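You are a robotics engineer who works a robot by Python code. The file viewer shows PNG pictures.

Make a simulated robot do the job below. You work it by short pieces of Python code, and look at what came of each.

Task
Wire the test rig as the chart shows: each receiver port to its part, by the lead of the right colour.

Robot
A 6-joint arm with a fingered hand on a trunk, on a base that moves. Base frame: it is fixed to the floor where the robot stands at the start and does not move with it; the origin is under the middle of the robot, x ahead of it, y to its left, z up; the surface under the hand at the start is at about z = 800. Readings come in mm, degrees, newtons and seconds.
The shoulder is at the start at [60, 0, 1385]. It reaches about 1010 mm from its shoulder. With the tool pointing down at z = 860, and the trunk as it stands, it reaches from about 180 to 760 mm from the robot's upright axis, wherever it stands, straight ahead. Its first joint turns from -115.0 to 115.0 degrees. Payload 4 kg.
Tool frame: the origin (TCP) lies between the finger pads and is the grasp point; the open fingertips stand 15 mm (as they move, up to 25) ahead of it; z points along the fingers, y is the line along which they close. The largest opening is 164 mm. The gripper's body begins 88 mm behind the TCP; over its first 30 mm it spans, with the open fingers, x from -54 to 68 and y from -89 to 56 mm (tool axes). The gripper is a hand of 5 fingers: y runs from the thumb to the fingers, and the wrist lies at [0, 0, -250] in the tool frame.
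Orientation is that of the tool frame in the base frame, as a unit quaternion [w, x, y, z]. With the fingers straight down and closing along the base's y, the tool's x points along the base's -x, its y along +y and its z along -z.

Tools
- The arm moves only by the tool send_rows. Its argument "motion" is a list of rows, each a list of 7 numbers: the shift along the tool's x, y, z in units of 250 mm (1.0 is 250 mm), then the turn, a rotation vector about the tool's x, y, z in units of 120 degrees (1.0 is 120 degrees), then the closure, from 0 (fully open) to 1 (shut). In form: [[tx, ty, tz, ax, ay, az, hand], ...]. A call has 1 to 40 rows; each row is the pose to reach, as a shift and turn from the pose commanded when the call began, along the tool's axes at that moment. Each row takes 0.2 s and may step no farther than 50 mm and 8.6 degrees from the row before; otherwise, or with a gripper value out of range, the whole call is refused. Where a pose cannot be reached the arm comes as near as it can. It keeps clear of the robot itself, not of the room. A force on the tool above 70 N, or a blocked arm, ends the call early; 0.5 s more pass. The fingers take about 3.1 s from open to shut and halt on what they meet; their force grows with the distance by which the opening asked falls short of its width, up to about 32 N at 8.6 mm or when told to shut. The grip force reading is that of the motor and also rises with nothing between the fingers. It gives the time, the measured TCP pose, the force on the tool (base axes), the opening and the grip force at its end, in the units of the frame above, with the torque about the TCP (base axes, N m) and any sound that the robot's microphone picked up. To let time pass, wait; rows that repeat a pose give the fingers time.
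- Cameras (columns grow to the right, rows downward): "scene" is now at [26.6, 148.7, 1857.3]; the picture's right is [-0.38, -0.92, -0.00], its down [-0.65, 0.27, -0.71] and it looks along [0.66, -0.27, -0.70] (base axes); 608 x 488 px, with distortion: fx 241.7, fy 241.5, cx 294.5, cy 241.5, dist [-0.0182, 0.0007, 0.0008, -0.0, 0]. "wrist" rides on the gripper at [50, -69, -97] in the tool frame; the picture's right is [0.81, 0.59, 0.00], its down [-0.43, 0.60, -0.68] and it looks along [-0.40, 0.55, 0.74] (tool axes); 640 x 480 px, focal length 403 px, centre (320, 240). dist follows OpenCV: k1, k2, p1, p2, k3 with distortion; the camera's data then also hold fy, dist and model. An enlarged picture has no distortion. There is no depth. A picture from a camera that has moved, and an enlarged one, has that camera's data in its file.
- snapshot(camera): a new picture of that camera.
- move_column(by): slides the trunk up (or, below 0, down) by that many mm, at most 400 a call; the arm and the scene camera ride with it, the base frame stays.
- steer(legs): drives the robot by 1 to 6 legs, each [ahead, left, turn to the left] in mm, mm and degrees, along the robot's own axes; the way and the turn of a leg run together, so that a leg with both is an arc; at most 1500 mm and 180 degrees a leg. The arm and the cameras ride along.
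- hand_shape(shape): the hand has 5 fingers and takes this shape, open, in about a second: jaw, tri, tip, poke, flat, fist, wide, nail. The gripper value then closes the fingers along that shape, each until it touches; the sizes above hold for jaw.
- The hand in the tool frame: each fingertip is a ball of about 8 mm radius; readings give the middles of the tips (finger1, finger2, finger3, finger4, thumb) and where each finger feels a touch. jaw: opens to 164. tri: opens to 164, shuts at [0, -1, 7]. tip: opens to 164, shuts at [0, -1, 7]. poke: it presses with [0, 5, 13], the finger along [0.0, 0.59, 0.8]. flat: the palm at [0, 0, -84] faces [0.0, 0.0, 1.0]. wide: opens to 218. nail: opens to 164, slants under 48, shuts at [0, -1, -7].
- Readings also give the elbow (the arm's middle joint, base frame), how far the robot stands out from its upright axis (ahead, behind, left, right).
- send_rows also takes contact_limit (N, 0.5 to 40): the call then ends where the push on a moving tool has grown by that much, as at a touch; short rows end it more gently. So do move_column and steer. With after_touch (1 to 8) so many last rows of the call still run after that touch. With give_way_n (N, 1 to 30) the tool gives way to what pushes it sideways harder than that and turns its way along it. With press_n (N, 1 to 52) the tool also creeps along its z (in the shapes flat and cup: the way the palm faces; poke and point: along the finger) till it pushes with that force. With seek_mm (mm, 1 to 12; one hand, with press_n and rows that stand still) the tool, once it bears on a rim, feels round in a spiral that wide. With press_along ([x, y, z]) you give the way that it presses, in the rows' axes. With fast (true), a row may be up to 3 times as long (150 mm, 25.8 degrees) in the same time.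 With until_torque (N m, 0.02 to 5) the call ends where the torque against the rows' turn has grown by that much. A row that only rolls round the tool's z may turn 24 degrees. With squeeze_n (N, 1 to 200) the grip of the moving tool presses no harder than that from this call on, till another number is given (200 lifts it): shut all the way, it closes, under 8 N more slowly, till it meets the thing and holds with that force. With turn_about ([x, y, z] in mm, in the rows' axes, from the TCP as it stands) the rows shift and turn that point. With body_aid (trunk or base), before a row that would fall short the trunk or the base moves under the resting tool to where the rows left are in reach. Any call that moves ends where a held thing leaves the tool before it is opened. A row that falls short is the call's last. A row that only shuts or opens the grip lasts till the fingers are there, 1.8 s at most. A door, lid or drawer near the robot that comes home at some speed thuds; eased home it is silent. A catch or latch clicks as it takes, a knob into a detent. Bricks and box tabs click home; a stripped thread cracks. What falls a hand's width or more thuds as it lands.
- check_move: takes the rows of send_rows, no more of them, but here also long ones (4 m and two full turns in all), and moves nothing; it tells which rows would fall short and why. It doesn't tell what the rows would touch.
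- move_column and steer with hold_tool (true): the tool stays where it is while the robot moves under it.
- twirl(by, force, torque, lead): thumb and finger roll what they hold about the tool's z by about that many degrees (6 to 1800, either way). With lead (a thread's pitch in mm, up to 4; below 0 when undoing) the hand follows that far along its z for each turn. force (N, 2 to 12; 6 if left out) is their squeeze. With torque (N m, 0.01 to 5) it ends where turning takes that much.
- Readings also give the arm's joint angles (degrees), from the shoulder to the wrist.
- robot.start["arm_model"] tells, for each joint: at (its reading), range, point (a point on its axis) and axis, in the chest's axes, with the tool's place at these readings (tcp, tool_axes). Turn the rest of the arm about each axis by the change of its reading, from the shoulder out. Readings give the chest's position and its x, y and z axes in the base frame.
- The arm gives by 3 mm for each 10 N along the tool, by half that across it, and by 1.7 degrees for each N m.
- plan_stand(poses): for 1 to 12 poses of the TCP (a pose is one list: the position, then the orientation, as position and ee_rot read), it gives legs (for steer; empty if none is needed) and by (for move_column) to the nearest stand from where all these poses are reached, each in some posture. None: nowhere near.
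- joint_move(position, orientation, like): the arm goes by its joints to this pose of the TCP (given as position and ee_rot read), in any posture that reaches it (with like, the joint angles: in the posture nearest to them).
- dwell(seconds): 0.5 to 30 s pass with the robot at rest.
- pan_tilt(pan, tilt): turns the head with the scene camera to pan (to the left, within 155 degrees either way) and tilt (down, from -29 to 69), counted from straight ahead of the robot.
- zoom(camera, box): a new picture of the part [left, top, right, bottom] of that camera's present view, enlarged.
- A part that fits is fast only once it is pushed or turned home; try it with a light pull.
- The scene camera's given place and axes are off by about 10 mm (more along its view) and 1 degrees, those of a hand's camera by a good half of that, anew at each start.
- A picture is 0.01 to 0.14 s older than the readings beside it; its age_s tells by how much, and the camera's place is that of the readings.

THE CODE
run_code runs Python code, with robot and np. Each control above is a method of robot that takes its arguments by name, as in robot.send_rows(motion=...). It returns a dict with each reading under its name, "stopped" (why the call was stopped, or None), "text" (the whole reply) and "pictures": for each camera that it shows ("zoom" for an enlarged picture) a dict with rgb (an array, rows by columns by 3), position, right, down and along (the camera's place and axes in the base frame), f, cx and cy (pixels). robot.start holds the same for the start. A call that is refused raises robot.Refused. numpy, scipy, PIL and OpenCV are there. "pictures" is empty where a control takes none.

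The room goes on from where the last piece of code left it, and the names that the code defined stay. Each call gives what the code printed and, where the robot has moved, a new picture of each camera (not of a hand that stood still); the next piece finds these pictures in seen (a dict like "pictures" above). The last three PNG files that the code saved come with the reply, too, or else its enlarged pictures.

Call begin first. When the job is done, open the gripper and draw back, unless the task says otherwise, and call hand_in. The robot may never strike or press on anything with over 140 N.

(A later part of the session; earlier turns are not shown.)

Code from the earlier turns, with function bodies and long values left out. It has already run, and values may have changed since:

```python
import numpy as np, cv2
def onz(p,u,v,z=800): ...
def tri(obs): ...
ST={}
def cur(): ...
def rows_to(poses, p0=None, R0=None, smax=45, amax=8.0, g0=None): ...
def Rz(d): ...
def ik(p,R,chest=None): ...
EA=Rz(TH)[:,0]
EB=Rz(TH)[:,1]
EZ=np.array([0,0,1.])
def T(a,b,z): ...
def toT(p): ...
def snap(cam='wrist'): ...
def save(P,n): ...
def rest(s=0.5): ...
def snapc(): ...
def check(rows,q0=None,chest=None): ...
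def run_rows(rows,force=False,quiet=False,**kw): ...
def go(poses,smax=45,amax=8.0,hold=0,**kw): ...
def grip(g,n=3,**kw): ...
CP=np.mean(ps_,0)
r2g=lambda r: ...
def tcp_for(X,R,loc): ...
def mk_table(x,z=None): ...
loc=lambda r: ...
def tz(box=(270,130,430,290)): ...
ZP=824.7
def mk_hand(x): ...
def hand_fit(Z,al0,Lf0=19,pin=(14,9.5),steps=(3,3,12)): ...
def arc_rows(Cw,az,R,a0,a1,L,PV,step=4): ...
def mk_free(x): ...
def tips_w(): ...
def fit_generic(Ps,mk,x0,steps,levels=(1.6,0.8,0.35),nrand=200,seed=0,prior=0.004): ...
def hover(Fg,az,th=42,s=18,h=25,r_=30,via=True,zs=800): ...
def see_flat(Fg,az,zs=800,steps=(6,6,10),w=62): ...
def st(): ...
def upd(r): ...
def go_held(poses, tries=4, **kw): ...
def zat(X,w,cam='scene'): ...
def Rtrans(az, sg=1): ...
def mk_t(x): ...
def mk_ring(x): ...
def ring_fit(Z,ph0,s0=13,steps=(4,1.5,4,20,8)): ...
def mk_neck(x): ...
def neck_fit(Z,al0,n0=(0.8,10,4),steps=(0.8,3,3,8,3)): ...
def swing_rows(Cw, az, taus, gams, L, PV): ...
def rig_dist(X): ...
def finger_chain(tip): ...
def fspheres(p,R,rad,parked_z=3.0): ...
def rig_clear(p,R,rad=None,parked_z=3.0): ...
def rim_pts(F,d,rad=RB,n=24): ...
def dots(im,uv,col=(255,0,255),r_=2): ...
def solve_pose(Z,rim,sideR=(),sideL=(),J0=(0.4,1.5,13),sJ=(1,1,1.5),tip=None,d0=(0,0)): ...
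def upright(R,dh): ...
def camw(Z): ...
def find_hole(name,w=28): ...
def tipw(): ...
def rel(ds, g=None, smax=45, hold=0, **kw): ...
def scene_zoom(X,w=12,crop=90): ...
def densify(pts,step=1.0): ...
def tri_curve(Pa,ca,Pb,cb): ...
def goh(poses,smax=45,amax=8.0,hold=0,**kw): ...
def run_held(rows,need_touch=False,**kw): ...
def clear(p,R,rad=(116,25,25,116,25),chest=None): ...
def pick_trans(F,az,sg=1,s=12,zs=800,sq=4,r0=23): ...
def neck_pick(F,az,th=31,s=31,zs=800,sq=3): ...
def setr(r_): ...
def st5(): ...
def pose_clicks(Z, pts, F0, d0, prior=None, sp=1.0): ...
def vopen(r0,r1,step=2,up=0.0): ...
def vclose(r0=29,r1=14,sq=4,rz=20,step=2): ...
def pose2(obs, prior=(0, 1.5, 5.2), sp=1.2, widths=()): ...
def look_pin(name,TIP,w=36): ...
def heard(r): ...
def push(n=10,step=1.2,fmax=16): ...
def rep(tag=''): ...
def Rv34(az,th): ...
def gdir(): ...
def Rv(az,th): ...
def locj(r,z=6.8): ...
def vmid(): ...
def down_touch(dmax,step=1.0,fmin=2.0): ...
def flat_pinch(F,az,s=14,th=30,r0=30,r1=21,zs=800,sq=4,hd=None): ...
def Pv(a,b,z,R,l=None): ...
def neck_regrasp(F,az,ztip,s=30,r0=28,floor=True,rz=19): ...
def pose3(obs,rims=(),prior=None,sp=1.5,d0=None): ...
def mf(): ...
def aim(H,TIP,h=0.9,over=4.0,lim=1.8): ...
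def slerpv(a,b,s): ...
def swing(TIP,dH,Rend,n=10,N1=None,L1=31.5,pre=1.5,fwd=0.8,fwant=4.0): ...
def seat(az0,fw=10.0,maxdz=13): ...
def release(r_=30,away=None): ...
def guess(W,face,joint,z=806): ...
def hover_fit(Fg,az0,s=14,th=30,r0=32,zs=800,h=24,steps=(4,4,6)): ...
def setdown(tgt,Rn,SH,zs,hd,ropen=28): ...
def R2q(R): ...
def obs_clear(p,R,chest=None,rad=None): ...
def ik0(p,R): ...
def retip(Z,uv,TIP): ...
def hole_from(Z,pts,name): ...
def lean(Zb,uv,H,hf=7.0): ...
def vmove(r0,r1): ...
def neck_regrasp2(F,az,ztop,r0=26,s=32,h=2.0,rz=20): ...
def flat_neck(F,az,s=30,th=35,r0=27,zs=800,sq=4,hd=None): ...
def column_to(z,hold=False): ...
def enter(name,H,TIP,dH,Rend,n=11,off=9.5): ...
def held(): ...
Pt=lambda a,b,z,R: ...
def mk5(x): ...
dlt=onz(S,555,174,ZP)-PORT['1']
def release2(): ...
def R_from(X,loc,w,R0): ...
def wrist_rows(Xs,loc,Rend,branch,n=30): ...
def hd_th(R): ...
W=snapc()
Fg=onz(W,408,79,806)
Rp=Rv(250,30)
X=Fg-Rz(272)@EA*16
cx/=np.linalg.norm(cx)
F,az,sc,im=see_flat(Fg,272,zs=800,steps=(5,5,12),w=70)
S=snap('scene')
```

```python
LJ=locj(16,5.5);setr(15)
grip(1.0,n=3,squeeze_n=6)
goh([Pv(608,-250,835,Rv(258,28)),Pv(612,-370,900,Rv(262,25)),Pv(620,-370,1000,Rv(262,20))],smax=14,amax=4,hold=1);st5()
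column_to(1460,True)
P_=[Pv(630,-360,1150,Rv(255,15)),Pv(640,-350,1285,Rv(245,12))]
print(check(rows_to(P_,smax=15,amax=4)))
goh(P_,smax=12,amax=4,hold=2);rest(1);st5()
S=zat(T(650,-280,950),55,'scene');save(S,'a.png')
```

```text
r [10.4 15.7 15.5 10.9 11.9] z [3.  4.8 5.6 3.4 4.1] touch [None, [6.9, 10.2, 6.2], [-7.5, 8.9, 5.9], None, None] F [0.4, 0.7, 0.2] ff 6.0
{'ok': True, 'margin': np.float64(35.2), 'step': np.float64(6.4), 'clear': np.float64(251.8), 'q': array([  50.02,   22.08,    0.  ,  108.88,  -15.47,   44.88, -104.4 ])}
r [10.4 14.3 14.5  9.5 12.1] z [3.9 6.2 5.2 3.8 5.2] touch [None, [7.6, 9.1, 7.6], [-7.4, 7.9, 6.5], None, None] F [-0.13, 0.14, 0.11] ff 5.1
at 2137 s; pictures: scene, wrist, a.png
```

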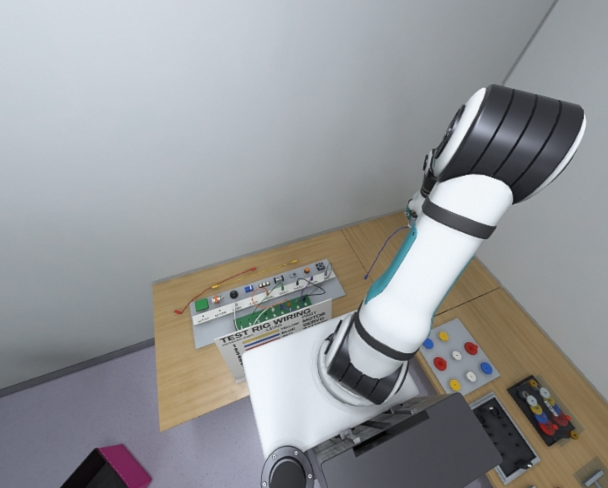

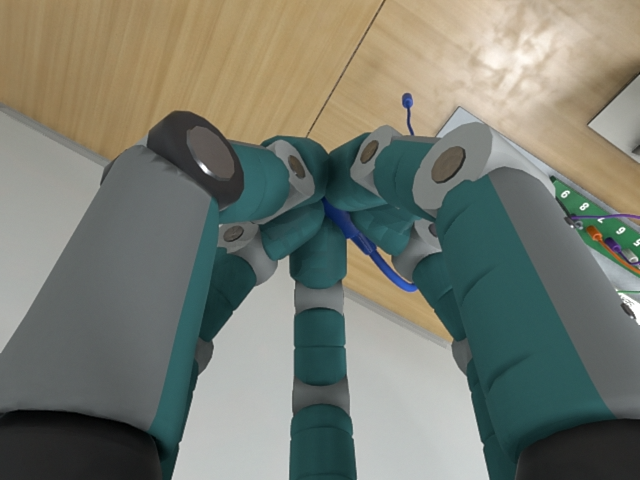

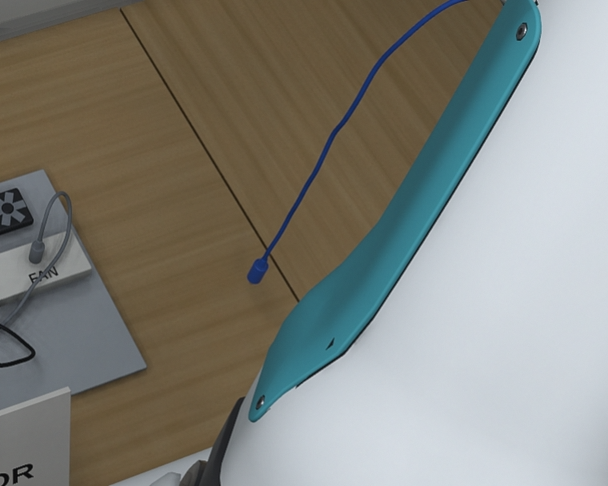

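```python
P_=[Pv(840,-300,1290,Rv(235,10)),Pv(850,100,1290,Rv(220,10)),Pv(840,480,1290,Rv(190,5)),Pv(620,590,1285,Rv(150,10)),Pv(450,605,1280,Rv(135,12))]
c=check(rows_to(P_,smax=18,amax=4));print(c)
goh(P_,smax=18,amax=4,hold=2);rest(2.5);st5()
S=zat(T(500,560,850),50,'scene');save(S,'a.png');W=snapc();save(W,'b.png')
```

```text
{'ok': True, 'margin': np.float64(12.0), 'step': np.float64(4.0), 'clear': np.float64(106.1), 'q': array([-74.21,  25.99,   0.  , 103.73,  14.71,  45.33, 109.31])}
r [10.2 13.7 14.6  9.5 12.1] z [3.3 5.5 4.6 3.8 5.2] touch [None, [6.7, 9.2, 11.0], [-7.4, 7.9, 11.1], None, None] F [-0.11, -0.1, -0.27] ff 6.2
at 2162 s; pictures: scene, wrist, a.png, b.png
```

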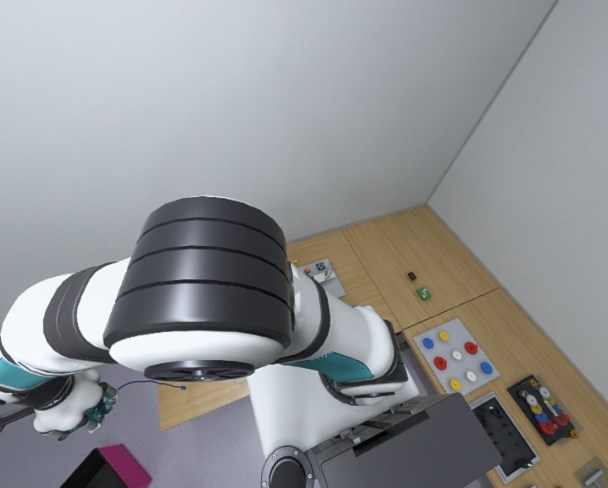

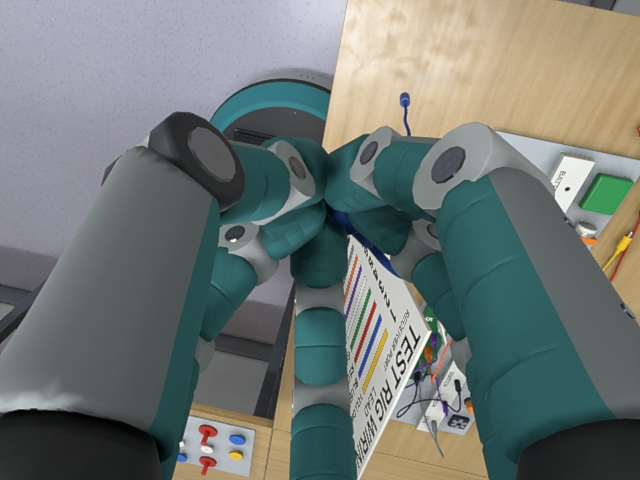

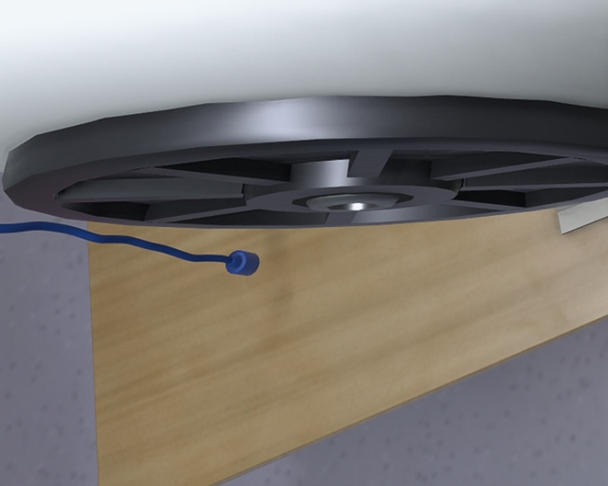

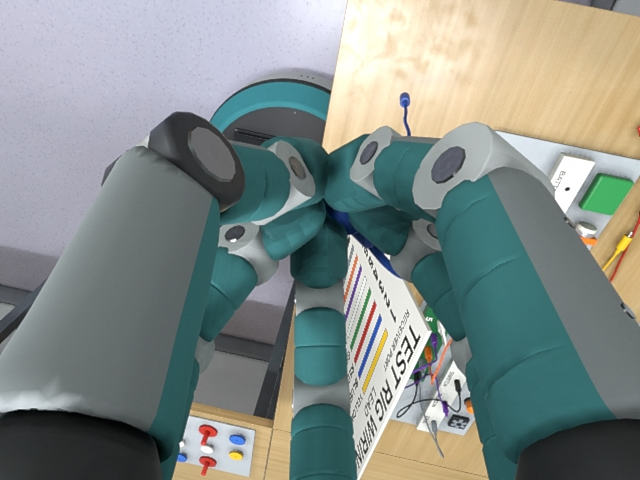

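```python
rest();st5();print(held(),toT(cur()[0]),hd_th(cur()[1]))
Sx=dict(S);Sx['position']=S['position']-dlt
Xh,err=tri([(Sx,243,263),(W,405,100)]);print(toT(Xh),err)
```

```text
r [10.2 13.7 14.6  9.5 12.1] z [3.3 5.5 4.6 3.8 5.2] touch [None, [7.4, 8.3, 10.9], [-7.7, 8.2, 11.3], None, None] F [-0.07, 0.24, -0.16] ff 5.8
True [ 442.94  612.51 1287.9 ] (135, 12, 12)
[497.22 558.67 897.05] [np.float64(0.10154930256279499), np.float64(0.10154930256280408)]
at 2162 s; pictures: scene, wrist
```

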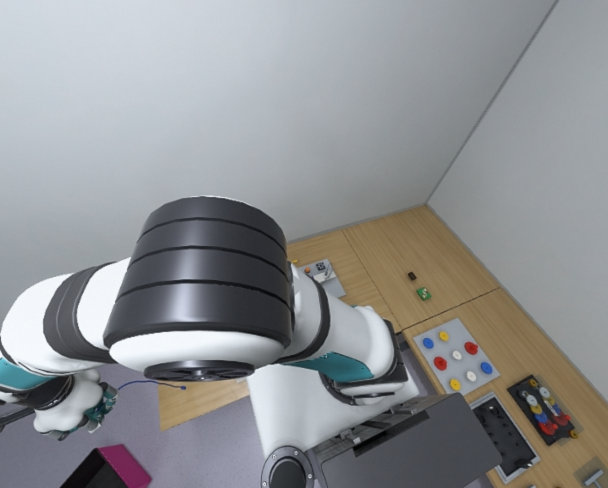

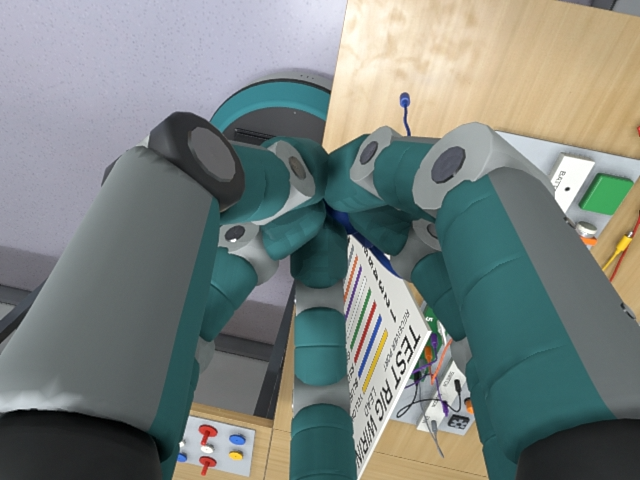

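```python
Rn=Rv(135,12)
goh([Pv(450,605,1205,Rn),Pv(490,580,1165,Rn),Pv(590,535,1090,Rv(120,14)),Pv(660,510,1020,Rv(110,18))],smax=10,amax=4,hold=2);rest(0.5);st5()
column_to(1236,True);st5();print(ST['joint angles'])
S=zat(T(560,520,830),55,'scene');save(S,'a.png')
```

```text
r [10.2 13.7 14.6  9.5 12.1] z [3.3 5.5 4.6 3.8 5.2] touch [None, [6.5, 8.2, 11.4], [-7.0, 7.9, 10.2], None, None] F [0.21, 0.08, 0.03] ff 5.9
r [10.2 13.7 14.6  9.5 12.1] z [3.3 5.5 4.6 3.8 5.2] touch [None, [6.5, 9.1, 11.4], [-6.2, 7.8, 9.8], None, None] F [-0.2, 0.4, -0.7] ff 5.6
[-47.1, 27.9, 0.0, 107.7, 26.1, 38.8, 97.8]
at 2176 s; pictures: scene, wrist, a.png
```

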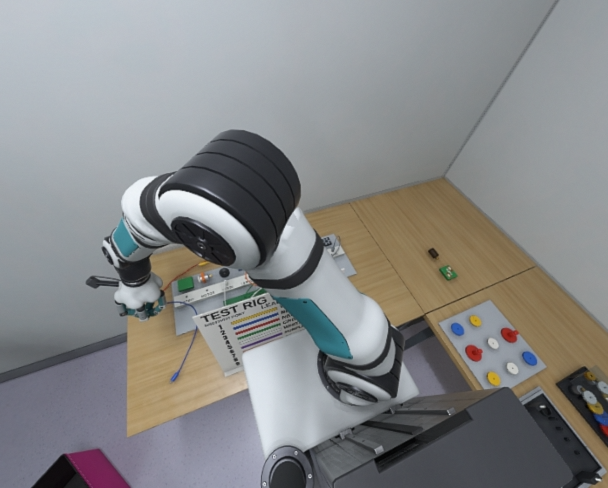

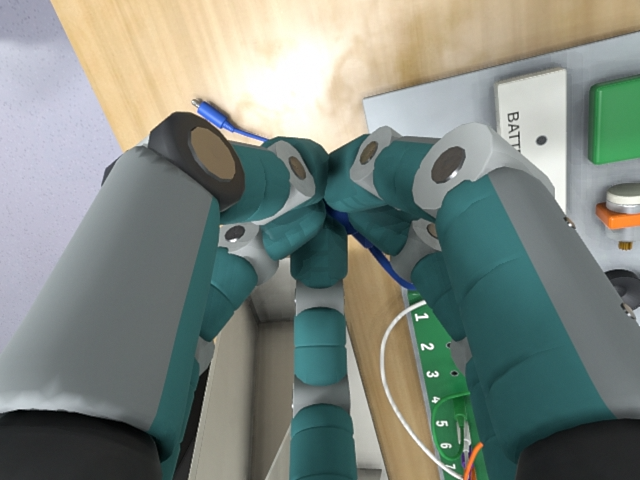

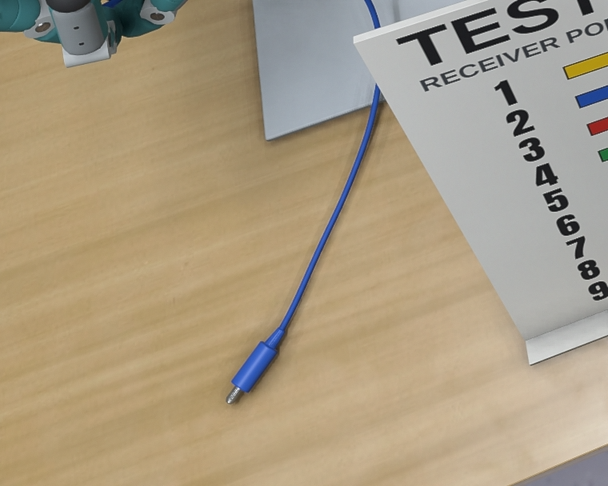

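```python
LJ=locj(15,5.5)
Rn=Rv(5,20)
rows=wrist_rows([T(745,480,930),T(755,448,865)],LJ,Rn,1,n=36);c=check(rows);print(c);print([hd_th(r[1]) for r in rows[::4]])
if c['ok']:
    run_held(rows+[rows[-1]]*2);rest();st5();print(ST['joint angles'],hd_th(cur()[1]))
    Zp=tz((230,130,450,295));save(Zp,'a.png')
    S=zat(T(620,480,830),50,'scene');save(S,'b.png')
```

```text
wrist [26. 39. 98.] -> [132. -18.  87.]
{'ok': True, 'margin': np.float64(29.9), 'step': np.float64(3.0), 'clear': np.float64(65.6), 'q': array([-46.68,  46.48,   0.  , 106.26, 131.61, -17.65,  86.97])}
[(106, 19, 19), (93, 24, 24), (79, 27, 27), (67, 29, 29), (55, 29, 29), (44, 28, 29), (33, 27, 27), (23, 25, 25), (13, 22, 22)]
r [10.2 12.9 14.6  9.5 12.1] z [3.3 6.4 4.6 3.8 5.2] touch [None, [6.7, 8.0, 11.3], [-6.8, 8.0, 9.8], None, None] F [0.06, -0.11, 0.26] ff 6.1
[-46.9, 46.6, 0.0, 105.9, 132.8, -17.9, 85.9] (5, 20, 20)
at 2185 s; pictures: scene, wrist, a.png, b.png
```

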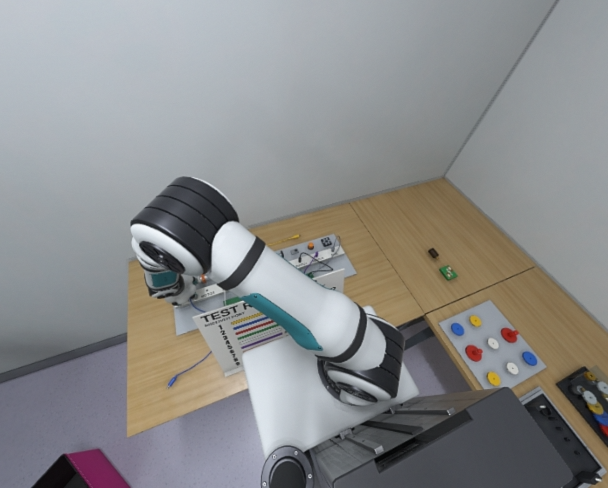

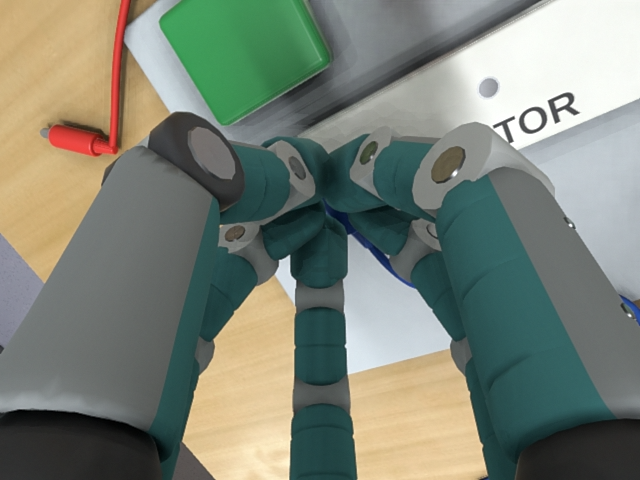

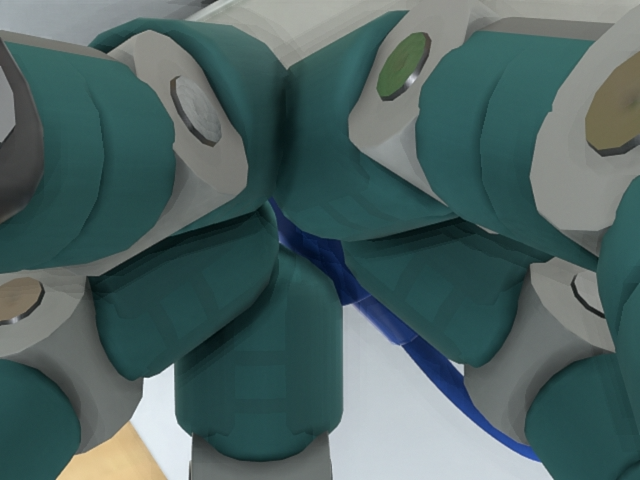

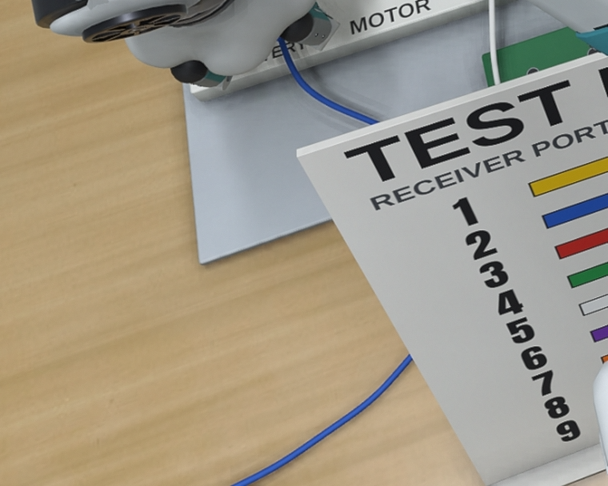

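```python
Fh,dh,e=pose_clicks(Zp,[(-24,(356,288)),(-34,(405,336))],[0,0,12],-gdir()*0.97+[0,0,.2],prior=[0,8.3,10.5],sp=0.7);SH=Fh-24*dh;print(Fh,dh,e,SH)
Rn=Rv(14,17);print(toT(Rn@dh))
rows=wrist_rows([tcp_for(T(740,442,ZP+20),Rn,SH)+Rn@LJ],LJ,Rn,1,n=6);c=check(rows);print(c)
if c['ok']:
    run_held(rows+[rows[-1]])
    F,az,sc=setdown(T(740,442,ZP+6),Rn,SH,ZP,20,28);print(ST['joint angles'])
```

```text
[-1.74 -6.05 11.27] [-0.05 -1.    0.09] 0.7355522917444918 [-0.56 17.83  9.21]
[0.94 0.28 0.21]
wrist [133. -18.  86.] -> [140. -14.  69.]
{'ok': True, 'margin': np.float64(23.6), 'step': np.float64(3.0), 'clear': np.float64(68.0), 'q': array([-45.25,  47.37,   0.  , 107.21, 140.38, -13.69,  68.97])}
stop: stopped in row 2: the held thing left the tool; the commanded pose is 
down 5.0 [749.88 442.77 837.4 ]
r [10.2 12.9 14.6  8.6 12.1] z [3.3 6.4 4.6 3.9 5.2] touch [None, [6.7, 8.3, 9.8], [-7.1, 7.9, 10.0], None, None] F [0.1, 0.3, 1.6] ff 5.6
None
r [26.6 27.9 26.9 27.2 27.8] z [5.6 6.8 7.2 7.2 6.9] touch None F [-0.07, -0.07, 0.11] ff 0.1
fit [763.84 455.23 830.7 ] 34.4 0.19 [747.91 443.42 838.78]
[-44.6, 49.3, 0.0, 104.5, 143.4, -14.2, 65.3]
at 2195 s; pictures: scene, wrist, a.png
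```

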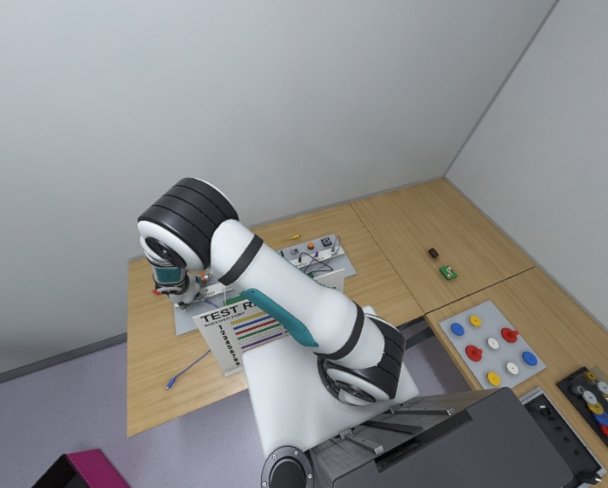

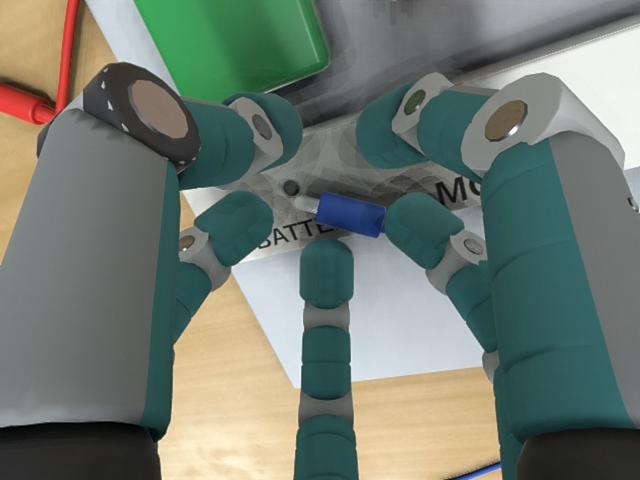

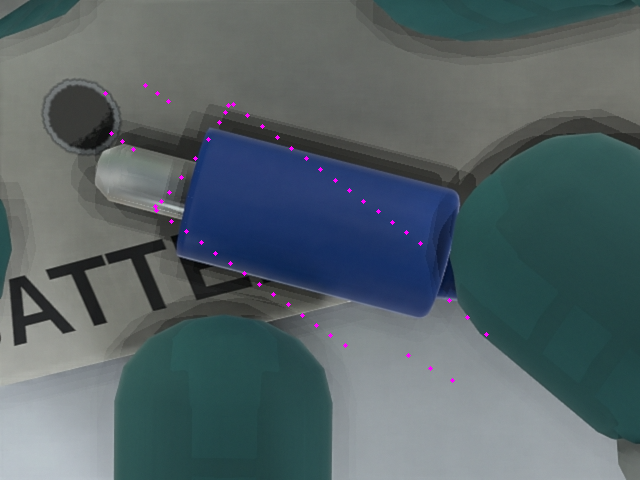

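```python
W=snapc();Fg,az=guess(W,(319,207),(410,228),ZP+6);print(toT(Fg),az)
rel([EZ*10,EZ*30],smax=8,hold=1)
Rn=Rv(70,26);X=Fg-Rz(az)@EA*16;X[2]=ZP+8+28
rows=wrist_rows([X],locj(28),Rn,0,n=18);c=check(rows);print(c);print([hd_th(r[1]) for r in rows[::3]])
if c['ok']:
    run_rows(rows+[rows[-1]]*2);rest();print(ST['joint angles'])
    F,az,sc,im=see_flat(Fg,az,zs=ZP,steps=(5,5,12),w=75);print(toT(F),az,sc);save(im,'a.png')
```

```text
[760.28 456.41 830.7 ] 59.897484920545644
wrist [148. -16.  60.] -> [84. 14. 65.]
{'ok': True, 'margin': np.float64(19.5), 'step': np.float64(3.9), 'clear': np.float64(70.7), 'q': array([-35.99,  45.44,   0.  , 110.86,  83.92,  14.33,  65.08])}
[(18, 18, 18), (28, 20, 21), (37, 22, 22), (46, 24, 24), (55, 25, 25), (64, 26, 26)]
[-36.4, 45.5, 0.0, 110.5, 82.7, 13.9, 66.9]
[761.35 455.16 830.7 ] 59.450081027819756 0.41923390295707
at 2201 s; pictures: scene, wrist, a.png
```

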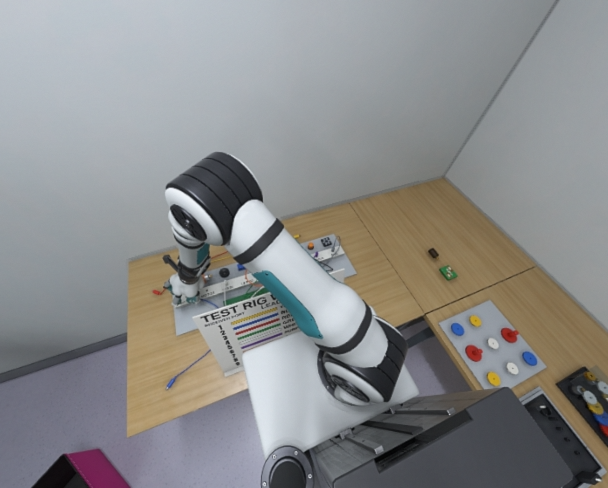

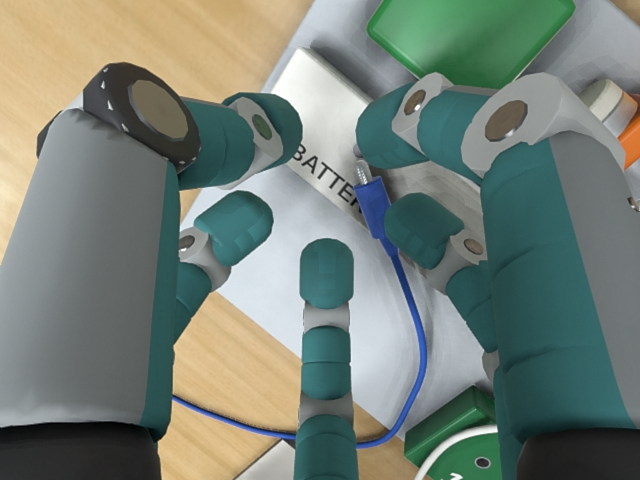

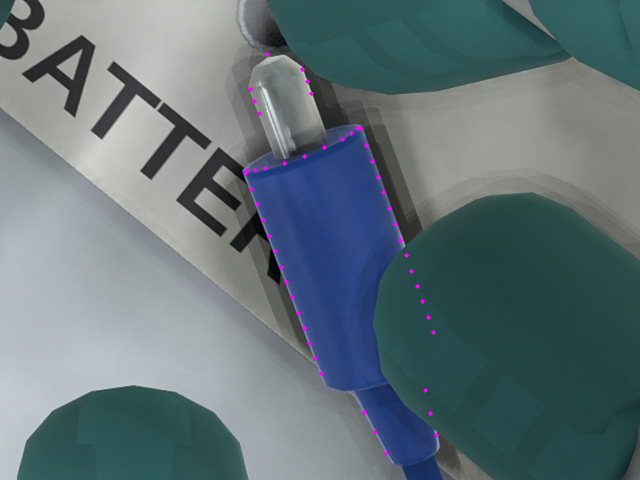

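```python
flat_pinch(F,az,s=16,th=26,r0=28,zs=ZP,hd=70)
rel([EZ*5,EZ*25],smax=5,hold=2);st5();print(held(),ST['joint angles'])
Zp=tz((230,130,450,295));save(Zp,'b.png')
```

```text
rig [14.99  1.27  2.67 15.58 23.47]
err [-1.25  0.38]
down 5.0 [753.53 442.86 832.45]
r [26.6 27.1 28.2 27.2 27.8] z [5.6 6.2 5.5 7.2 6.9] touch [None, [11.4, 23.2, 14.1], [-11.4, 22.2, 15.1], None, None] F [0.1, -0.6, 2.5] ff 0.0
None
r [13.7 16.2 17.7 12.5 15. ] z [2.7 5.4 4.6 2.9 4.1] touch [None, [6.3, 11.2, 7.4], [-6.4, 13.6, 5.6], None, None] F [-0.2, -0.2, -0.1] ff 4.0
r [13.7 16.2 17.7 12.5 15. ] z [2.7 5.4 4.6 2.9 4.1] touch [None, [6.7, 11.4, 7.7], [-5.7, 14.3, 6.8], None, None] F [-0.11, 0.28, -0.3] ff 4.0
True [-35.8, 46.3, 0.0, 111.0, 87.5, 14.2, 61.6]
at 2215 s; pictures: scene, wrist, b.png
```

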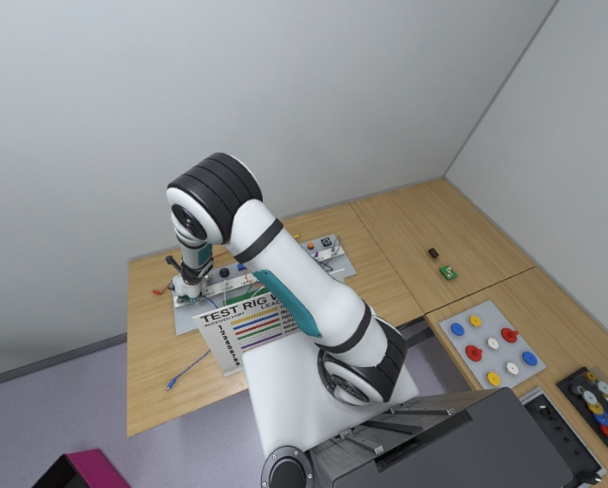

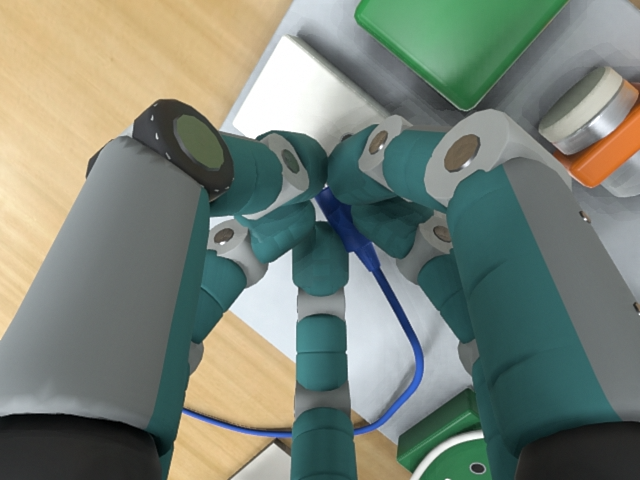

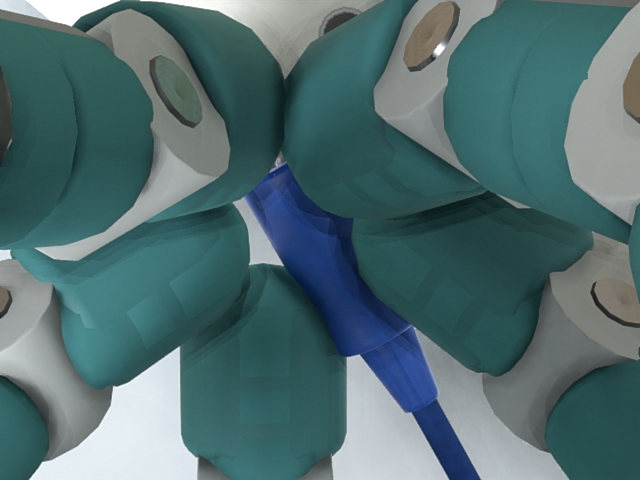

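```python
LJ=locj(17,5.5);setr(16)
P_=[Pv(720,490,950,Rv(95,22)),Pv(650,530,1050,Rv(150,12)),Pv(650,530,1060,Rv(220,12)),Pv(700,520,1000,Rv(268,18)),Pv(760,510,900,Rv(274,26)),Pv(766,505,860,Rv(274,28))]
c=check(rows_to(P_,smax=14,amax=4));print(c)
goh(P_,smax=14,amax=4,hold=2);rest();st5()
Zp=tz((230,130,450,295));save(Zp,'a.png')
S=zat(T(660,560,830),55,'scene');save(S,'b.png')
```

```text
{'ok': True, 'margin': np.float64(7.7), 'step': np.float64(10.3), 'clear': np.float64(101.4), 'q': array([-51.79,  70.78,   0.  ,  58.17, -19.21,  73.33, -32.97])}
r [13.7 16.2 17.7 12.5 15. ] z [2.7 5.4 4.6 2.9 4.1] touch [None, [5.6, 11.2, 7.2], [-6.1, 12.8, 7.2], None, None] F [-0.11, 0.1, -0.36] ff 3.9
at 2232 s; pictures: scene, wrist, a.png, b.png
```

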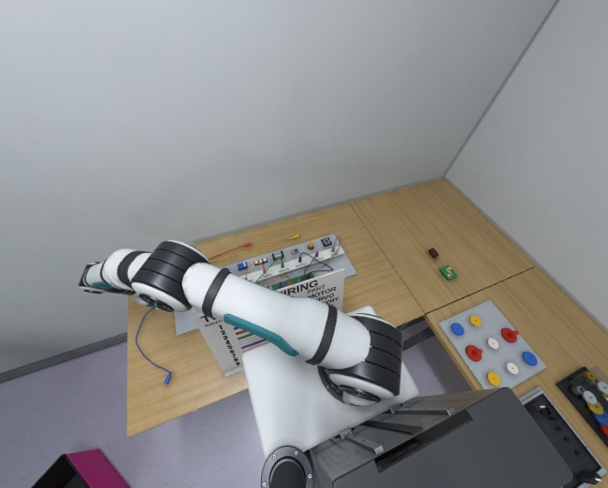

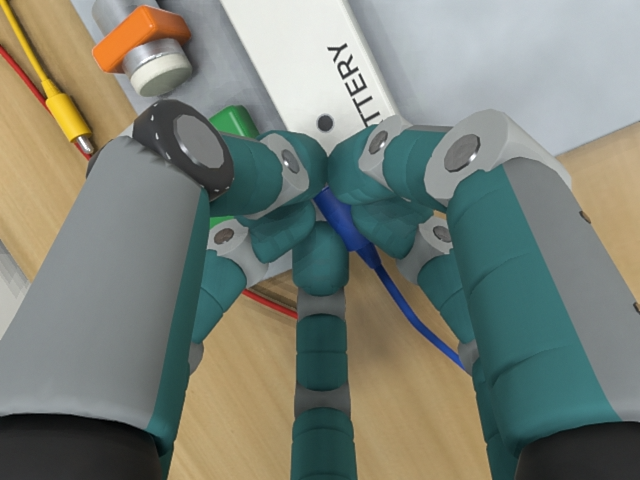

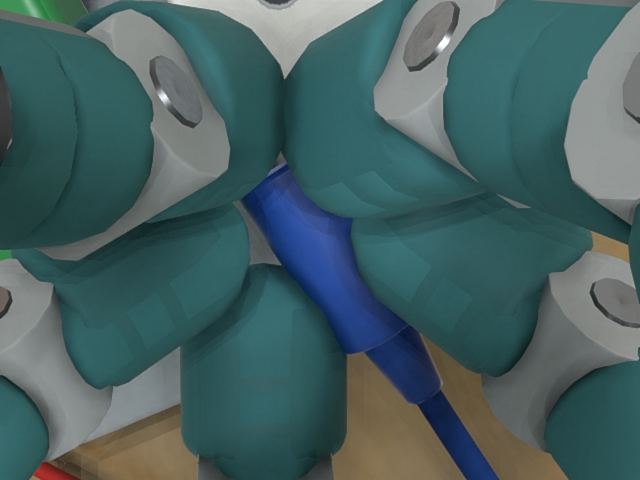

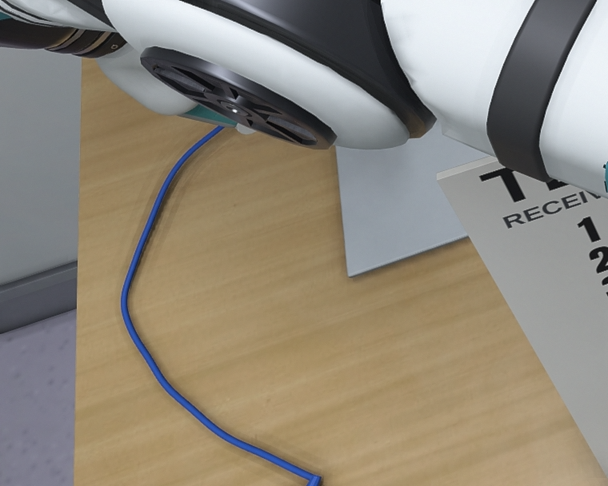

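```python
Fh,dh,e=pose_clicks(Zp,[(0,(266,180)),(-24,(378,335)),(-34,(428,395))],[0,0,12],-gdir()*0.9+[0,0,.4],prior=[0,12,7],sp=0.7);SH=Fh-24*dh;print(Fh,dh,e,SH)
Rn=Rv(276,26);print(toT(Rn@dh))
F,az,sc=setdown(T(765,513,ZP+6),Rn,SH,ZP,280,28);print(ST['joint angles'])
```

```text
[-1.02 -1.02 10.69] [-0.03 -0.96  0.28] 0.6166966614616338 [-0.19 21.97  3.85]
[ 0.14 -0.98  0.16]
down 7.0 [767.3  502.95 833.38]
r [14.1 14.9 16.5 12.5 14.1] z [3.  3.9 4.9 2.9 3.2] touch [None, [7.2, 10.5, 6.6], [-6.1, 11.8, 5.7], None, None] F [0.2, 1.9, 3.4] ff 4.0
None
r [27.9 28.4 27.4 28.5 28.4] z [5.8 6.5 6.  5.4 6.2] touch None F [0.06, -0.13, 0.53] ff 0.0
fit [770.96 487.35 830.7 ] 271.7 0.52 [767.25 504.58 833.59]
[-51.0, 70.1, 0.0, 62.5, -19.7, 67.2, -34.1]
at 2243 s; pictures: scene, wrist, a.png
```

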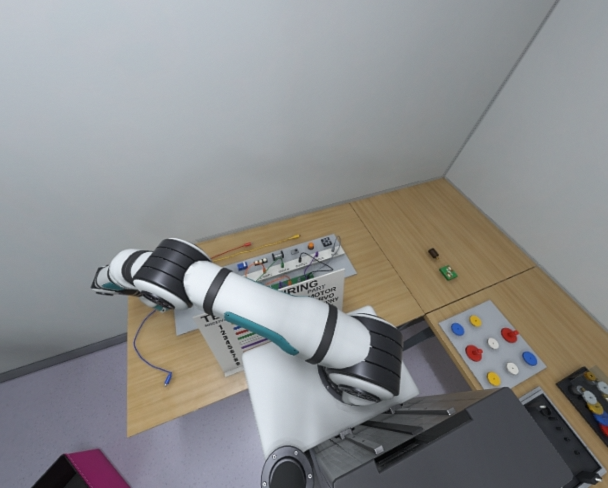

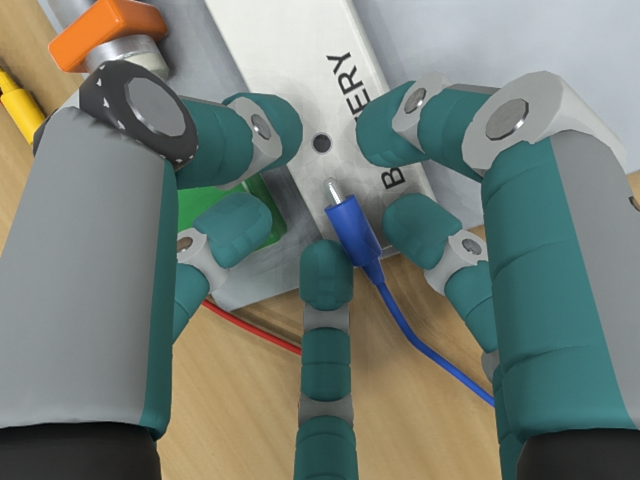

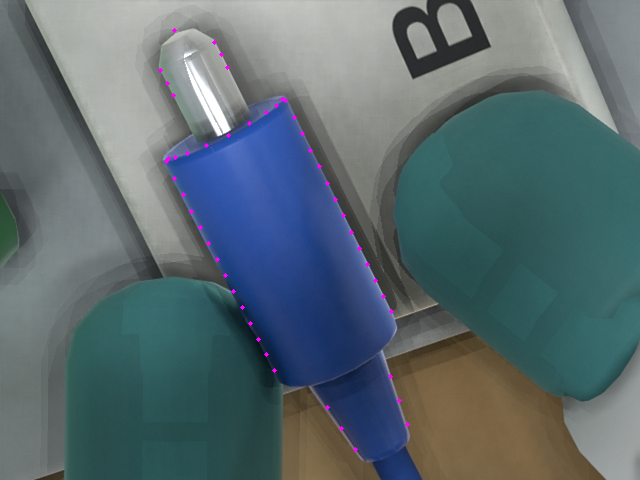

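```python
Rn=Rv(278,30);m=vmid();go([(tcp_for(T(*m)+EZ*1.5+EB*3,Rn,locj(28)),Rn,None)],amax=4,hold=1)
im=neck_regrasp(F,az,ZP+1.0,s=32.5,r0=28,floor=False,rz=19);save(im,'a.png')
grip(1.0,n=4,squeeze_n=4);st5()
Z=tz((220,100,440,290));save(Z,'b.png');print(vmid())
rel([EZ*4,EZ*10,EZ*22],smax=3,hold=2);rest();st5()
Z=tz((220,70,440,260));save(Z,'c.png')
```

```text
at [770.84 519.74 829.87] want [770.02 519.84 830.7 ]
None
r [16.2 15.5 16.5 15.9 18.1] z [4.  4.7 4.1 4.3 4.4] touch [None, [8.0, 8.5, 9.0], [-3.1, 11.3, 1.1], None, None] F [1.0, 0.7, 0.6] ff 4.4
r [14.6 15.5 16.5 15.9 18.1] z [3.7 4.7 4.1 4.3 4.4] touch [None, [7.3, 8.8, 9.2], [-2.9, 11.2, 2.4], None, None] F [0.28, 0.71, 0.79] ff 4.5
[770.86 521.16 828.34]
stop: stopped in row 4: the held thing left the tool; the commanded pose is 
r [14.6 15.4 16.5 15.9 18.1] z [3.7 3.7 4.1 4.3 4.4] touch [None, [3.3, 8.8, 3.5], [-2.8, 11.0, 1.9], None, None] F [0.37, -0.25, 0.01] ff 3.8
at 2252 s; pictures: scene, wrist, a.png, b.png, c.png
```

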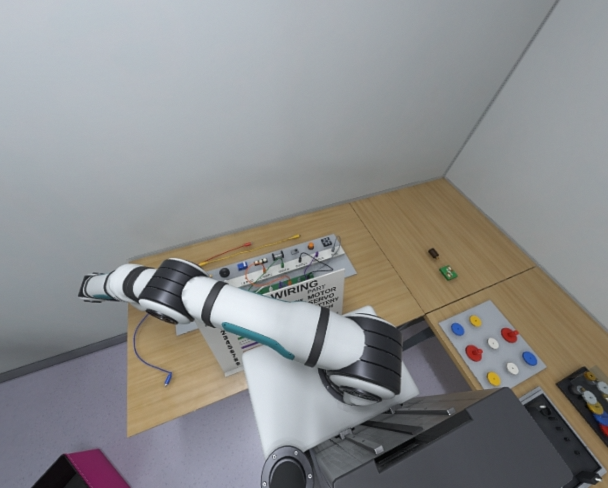

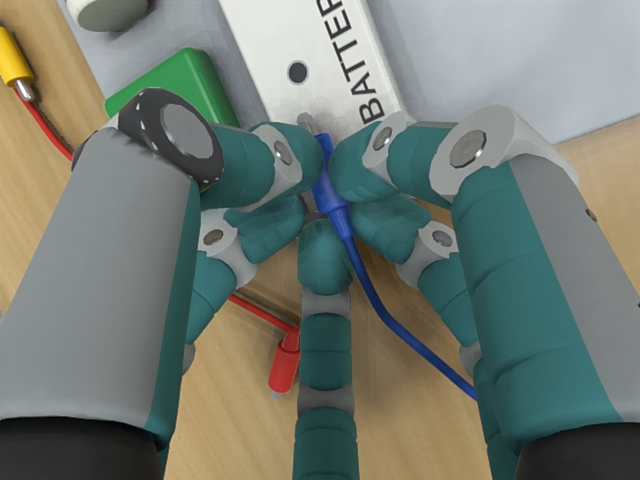

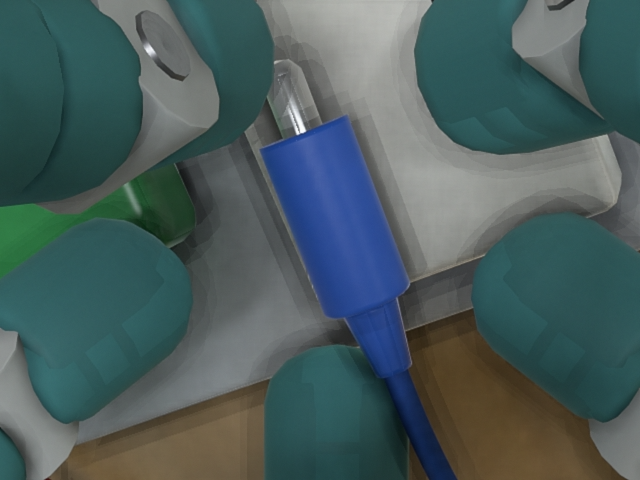

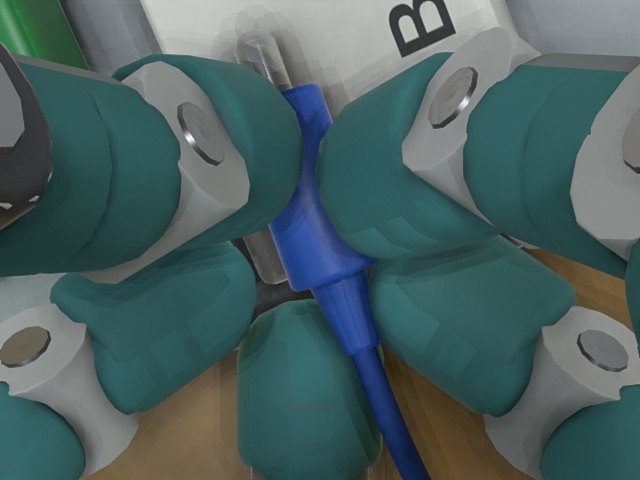

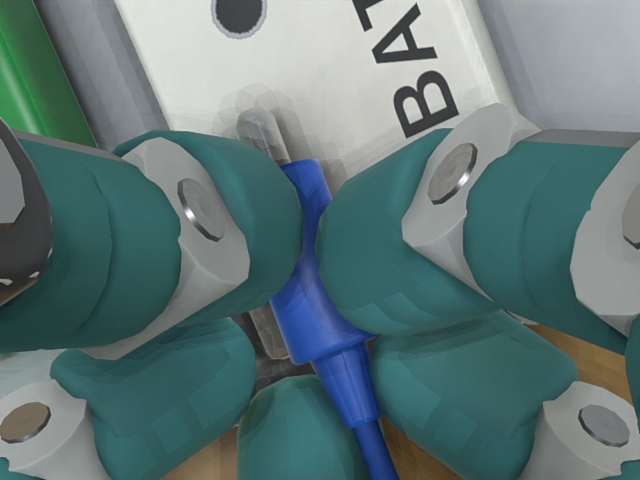

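```python
print(vmid())
grip(1.0,n=6,squeeze_n=6.5);st5()
Z=tz((220,70,440,260));save(Z,'b.png')
rel([EZ*5,EZ*15],smax=3,hold=2);rest();st5()
Z=tz((220,70,440,260));save(Z,'c.png');print(vmid())
```

```text
[770.13 520.35 831.96]
r [12.2 12.7 14.  11.9 14.1] z [3.6 3.  3.7 2.9 3.8] touch [[7.1, -2.2, 5.6], [3.0, 5.4, 3.3], [-5.2, 6.6, 2.0], None, [-0.4, -8.5, 6.5]] F [-0.1, 0.18, 0.1] ff 6.9
r [12.2 13.4 14.  11.9 14.1] z [3.6 4.  3.7 2.9 3.8] touch [[6.5, -0.8, 5.6], [5.6, 6.2, 2.4], [-5.1, 6.3, 3.6], [-7.3, -0.6, 4.0], None] F [0.21, -0.22, 0.15] ff 6.7
[771.57 518.78 848.78]
at 2258 s; pictures: scene, wrist, b.png, c.png
```

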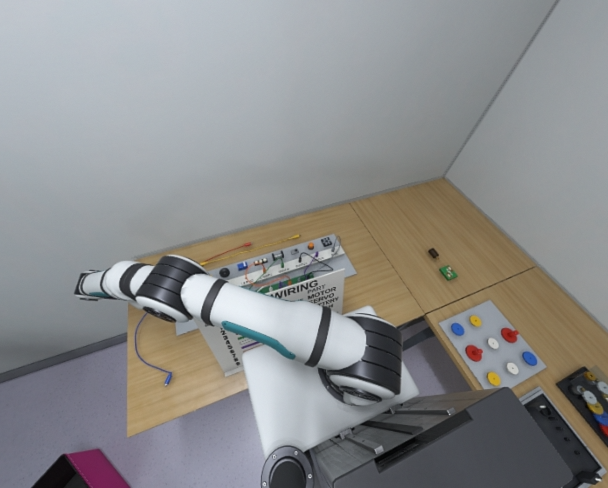

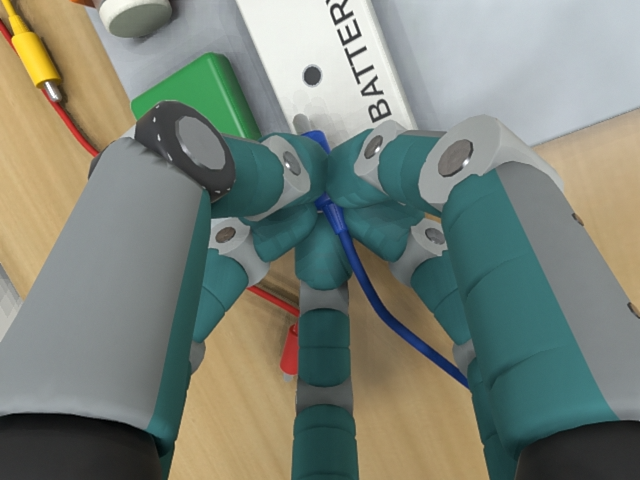

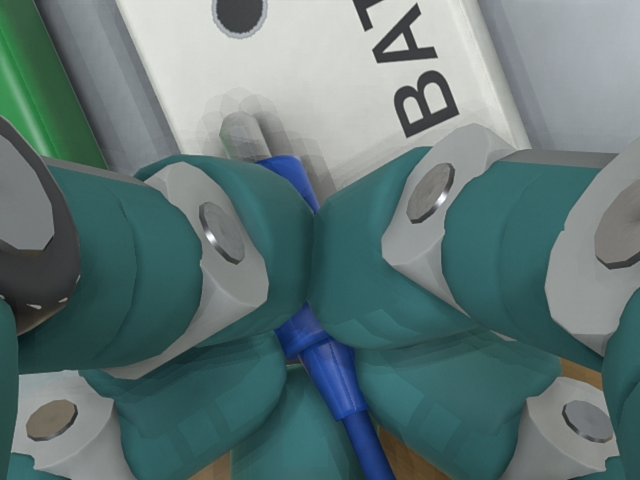

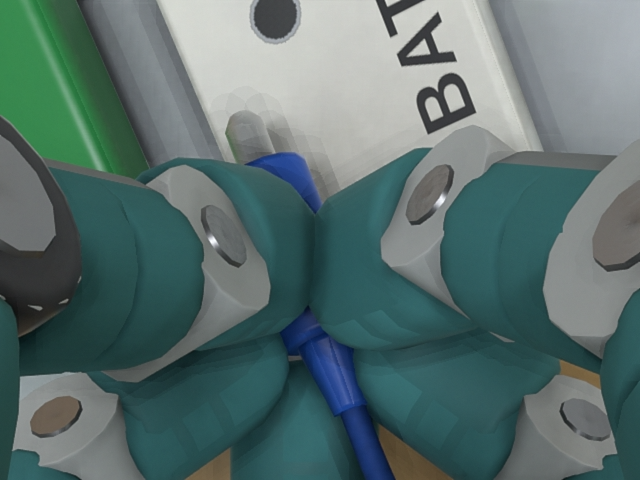

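```python
LJ=locj(7,5.5);setr(14)
P_=[Pv(771,490,910,Rv(280,20)),Pv(771,360,925,Rv(288,0)),Pv(768,275,920,Rv(290,-12)),Pv(765,262,890,Rv(290,-14))]
c=check(rows_to(P_,smax=12,amax=3));print(c)
goh(P_,smax=12,amax=3,hold=2);rest();st5()
Za=tz((255,85,355,160));Zb=tz((280,175,380,250));save(Za,'a.png');save(Zb,'b.png');print(ST['joint angles'])
S=zat(T(660,430,830),60,'scene');save(S,'c.png')
```

```text
{'ok': True, 'margin': np.float64(7.5), 'step': np.float64(4.9), 'clear': np.float64(126.5), 'q': array([ -15.18,   40.05,    0.  ,  114.01,   28.94,   30.23, -120.48])}
r [12.2 13.4 14.  11.9 14.1] z [3.6 4.  3.7 2.9 3.8] touch [[7.4, -1.2, 3.8], [4.9, 5.6, 3.8], [-4.8, 5.9, 2.6], [-6.7, -0.8, 3.8], None] F [0.11, -0.41, 0.0] ff 6.6
[-15.6, 39.9, 0.0, 114.2, 28.9, 30.0, -120.0]
at 2265 s; pictures: scene, wrist, a.png, b.png, c.png
```

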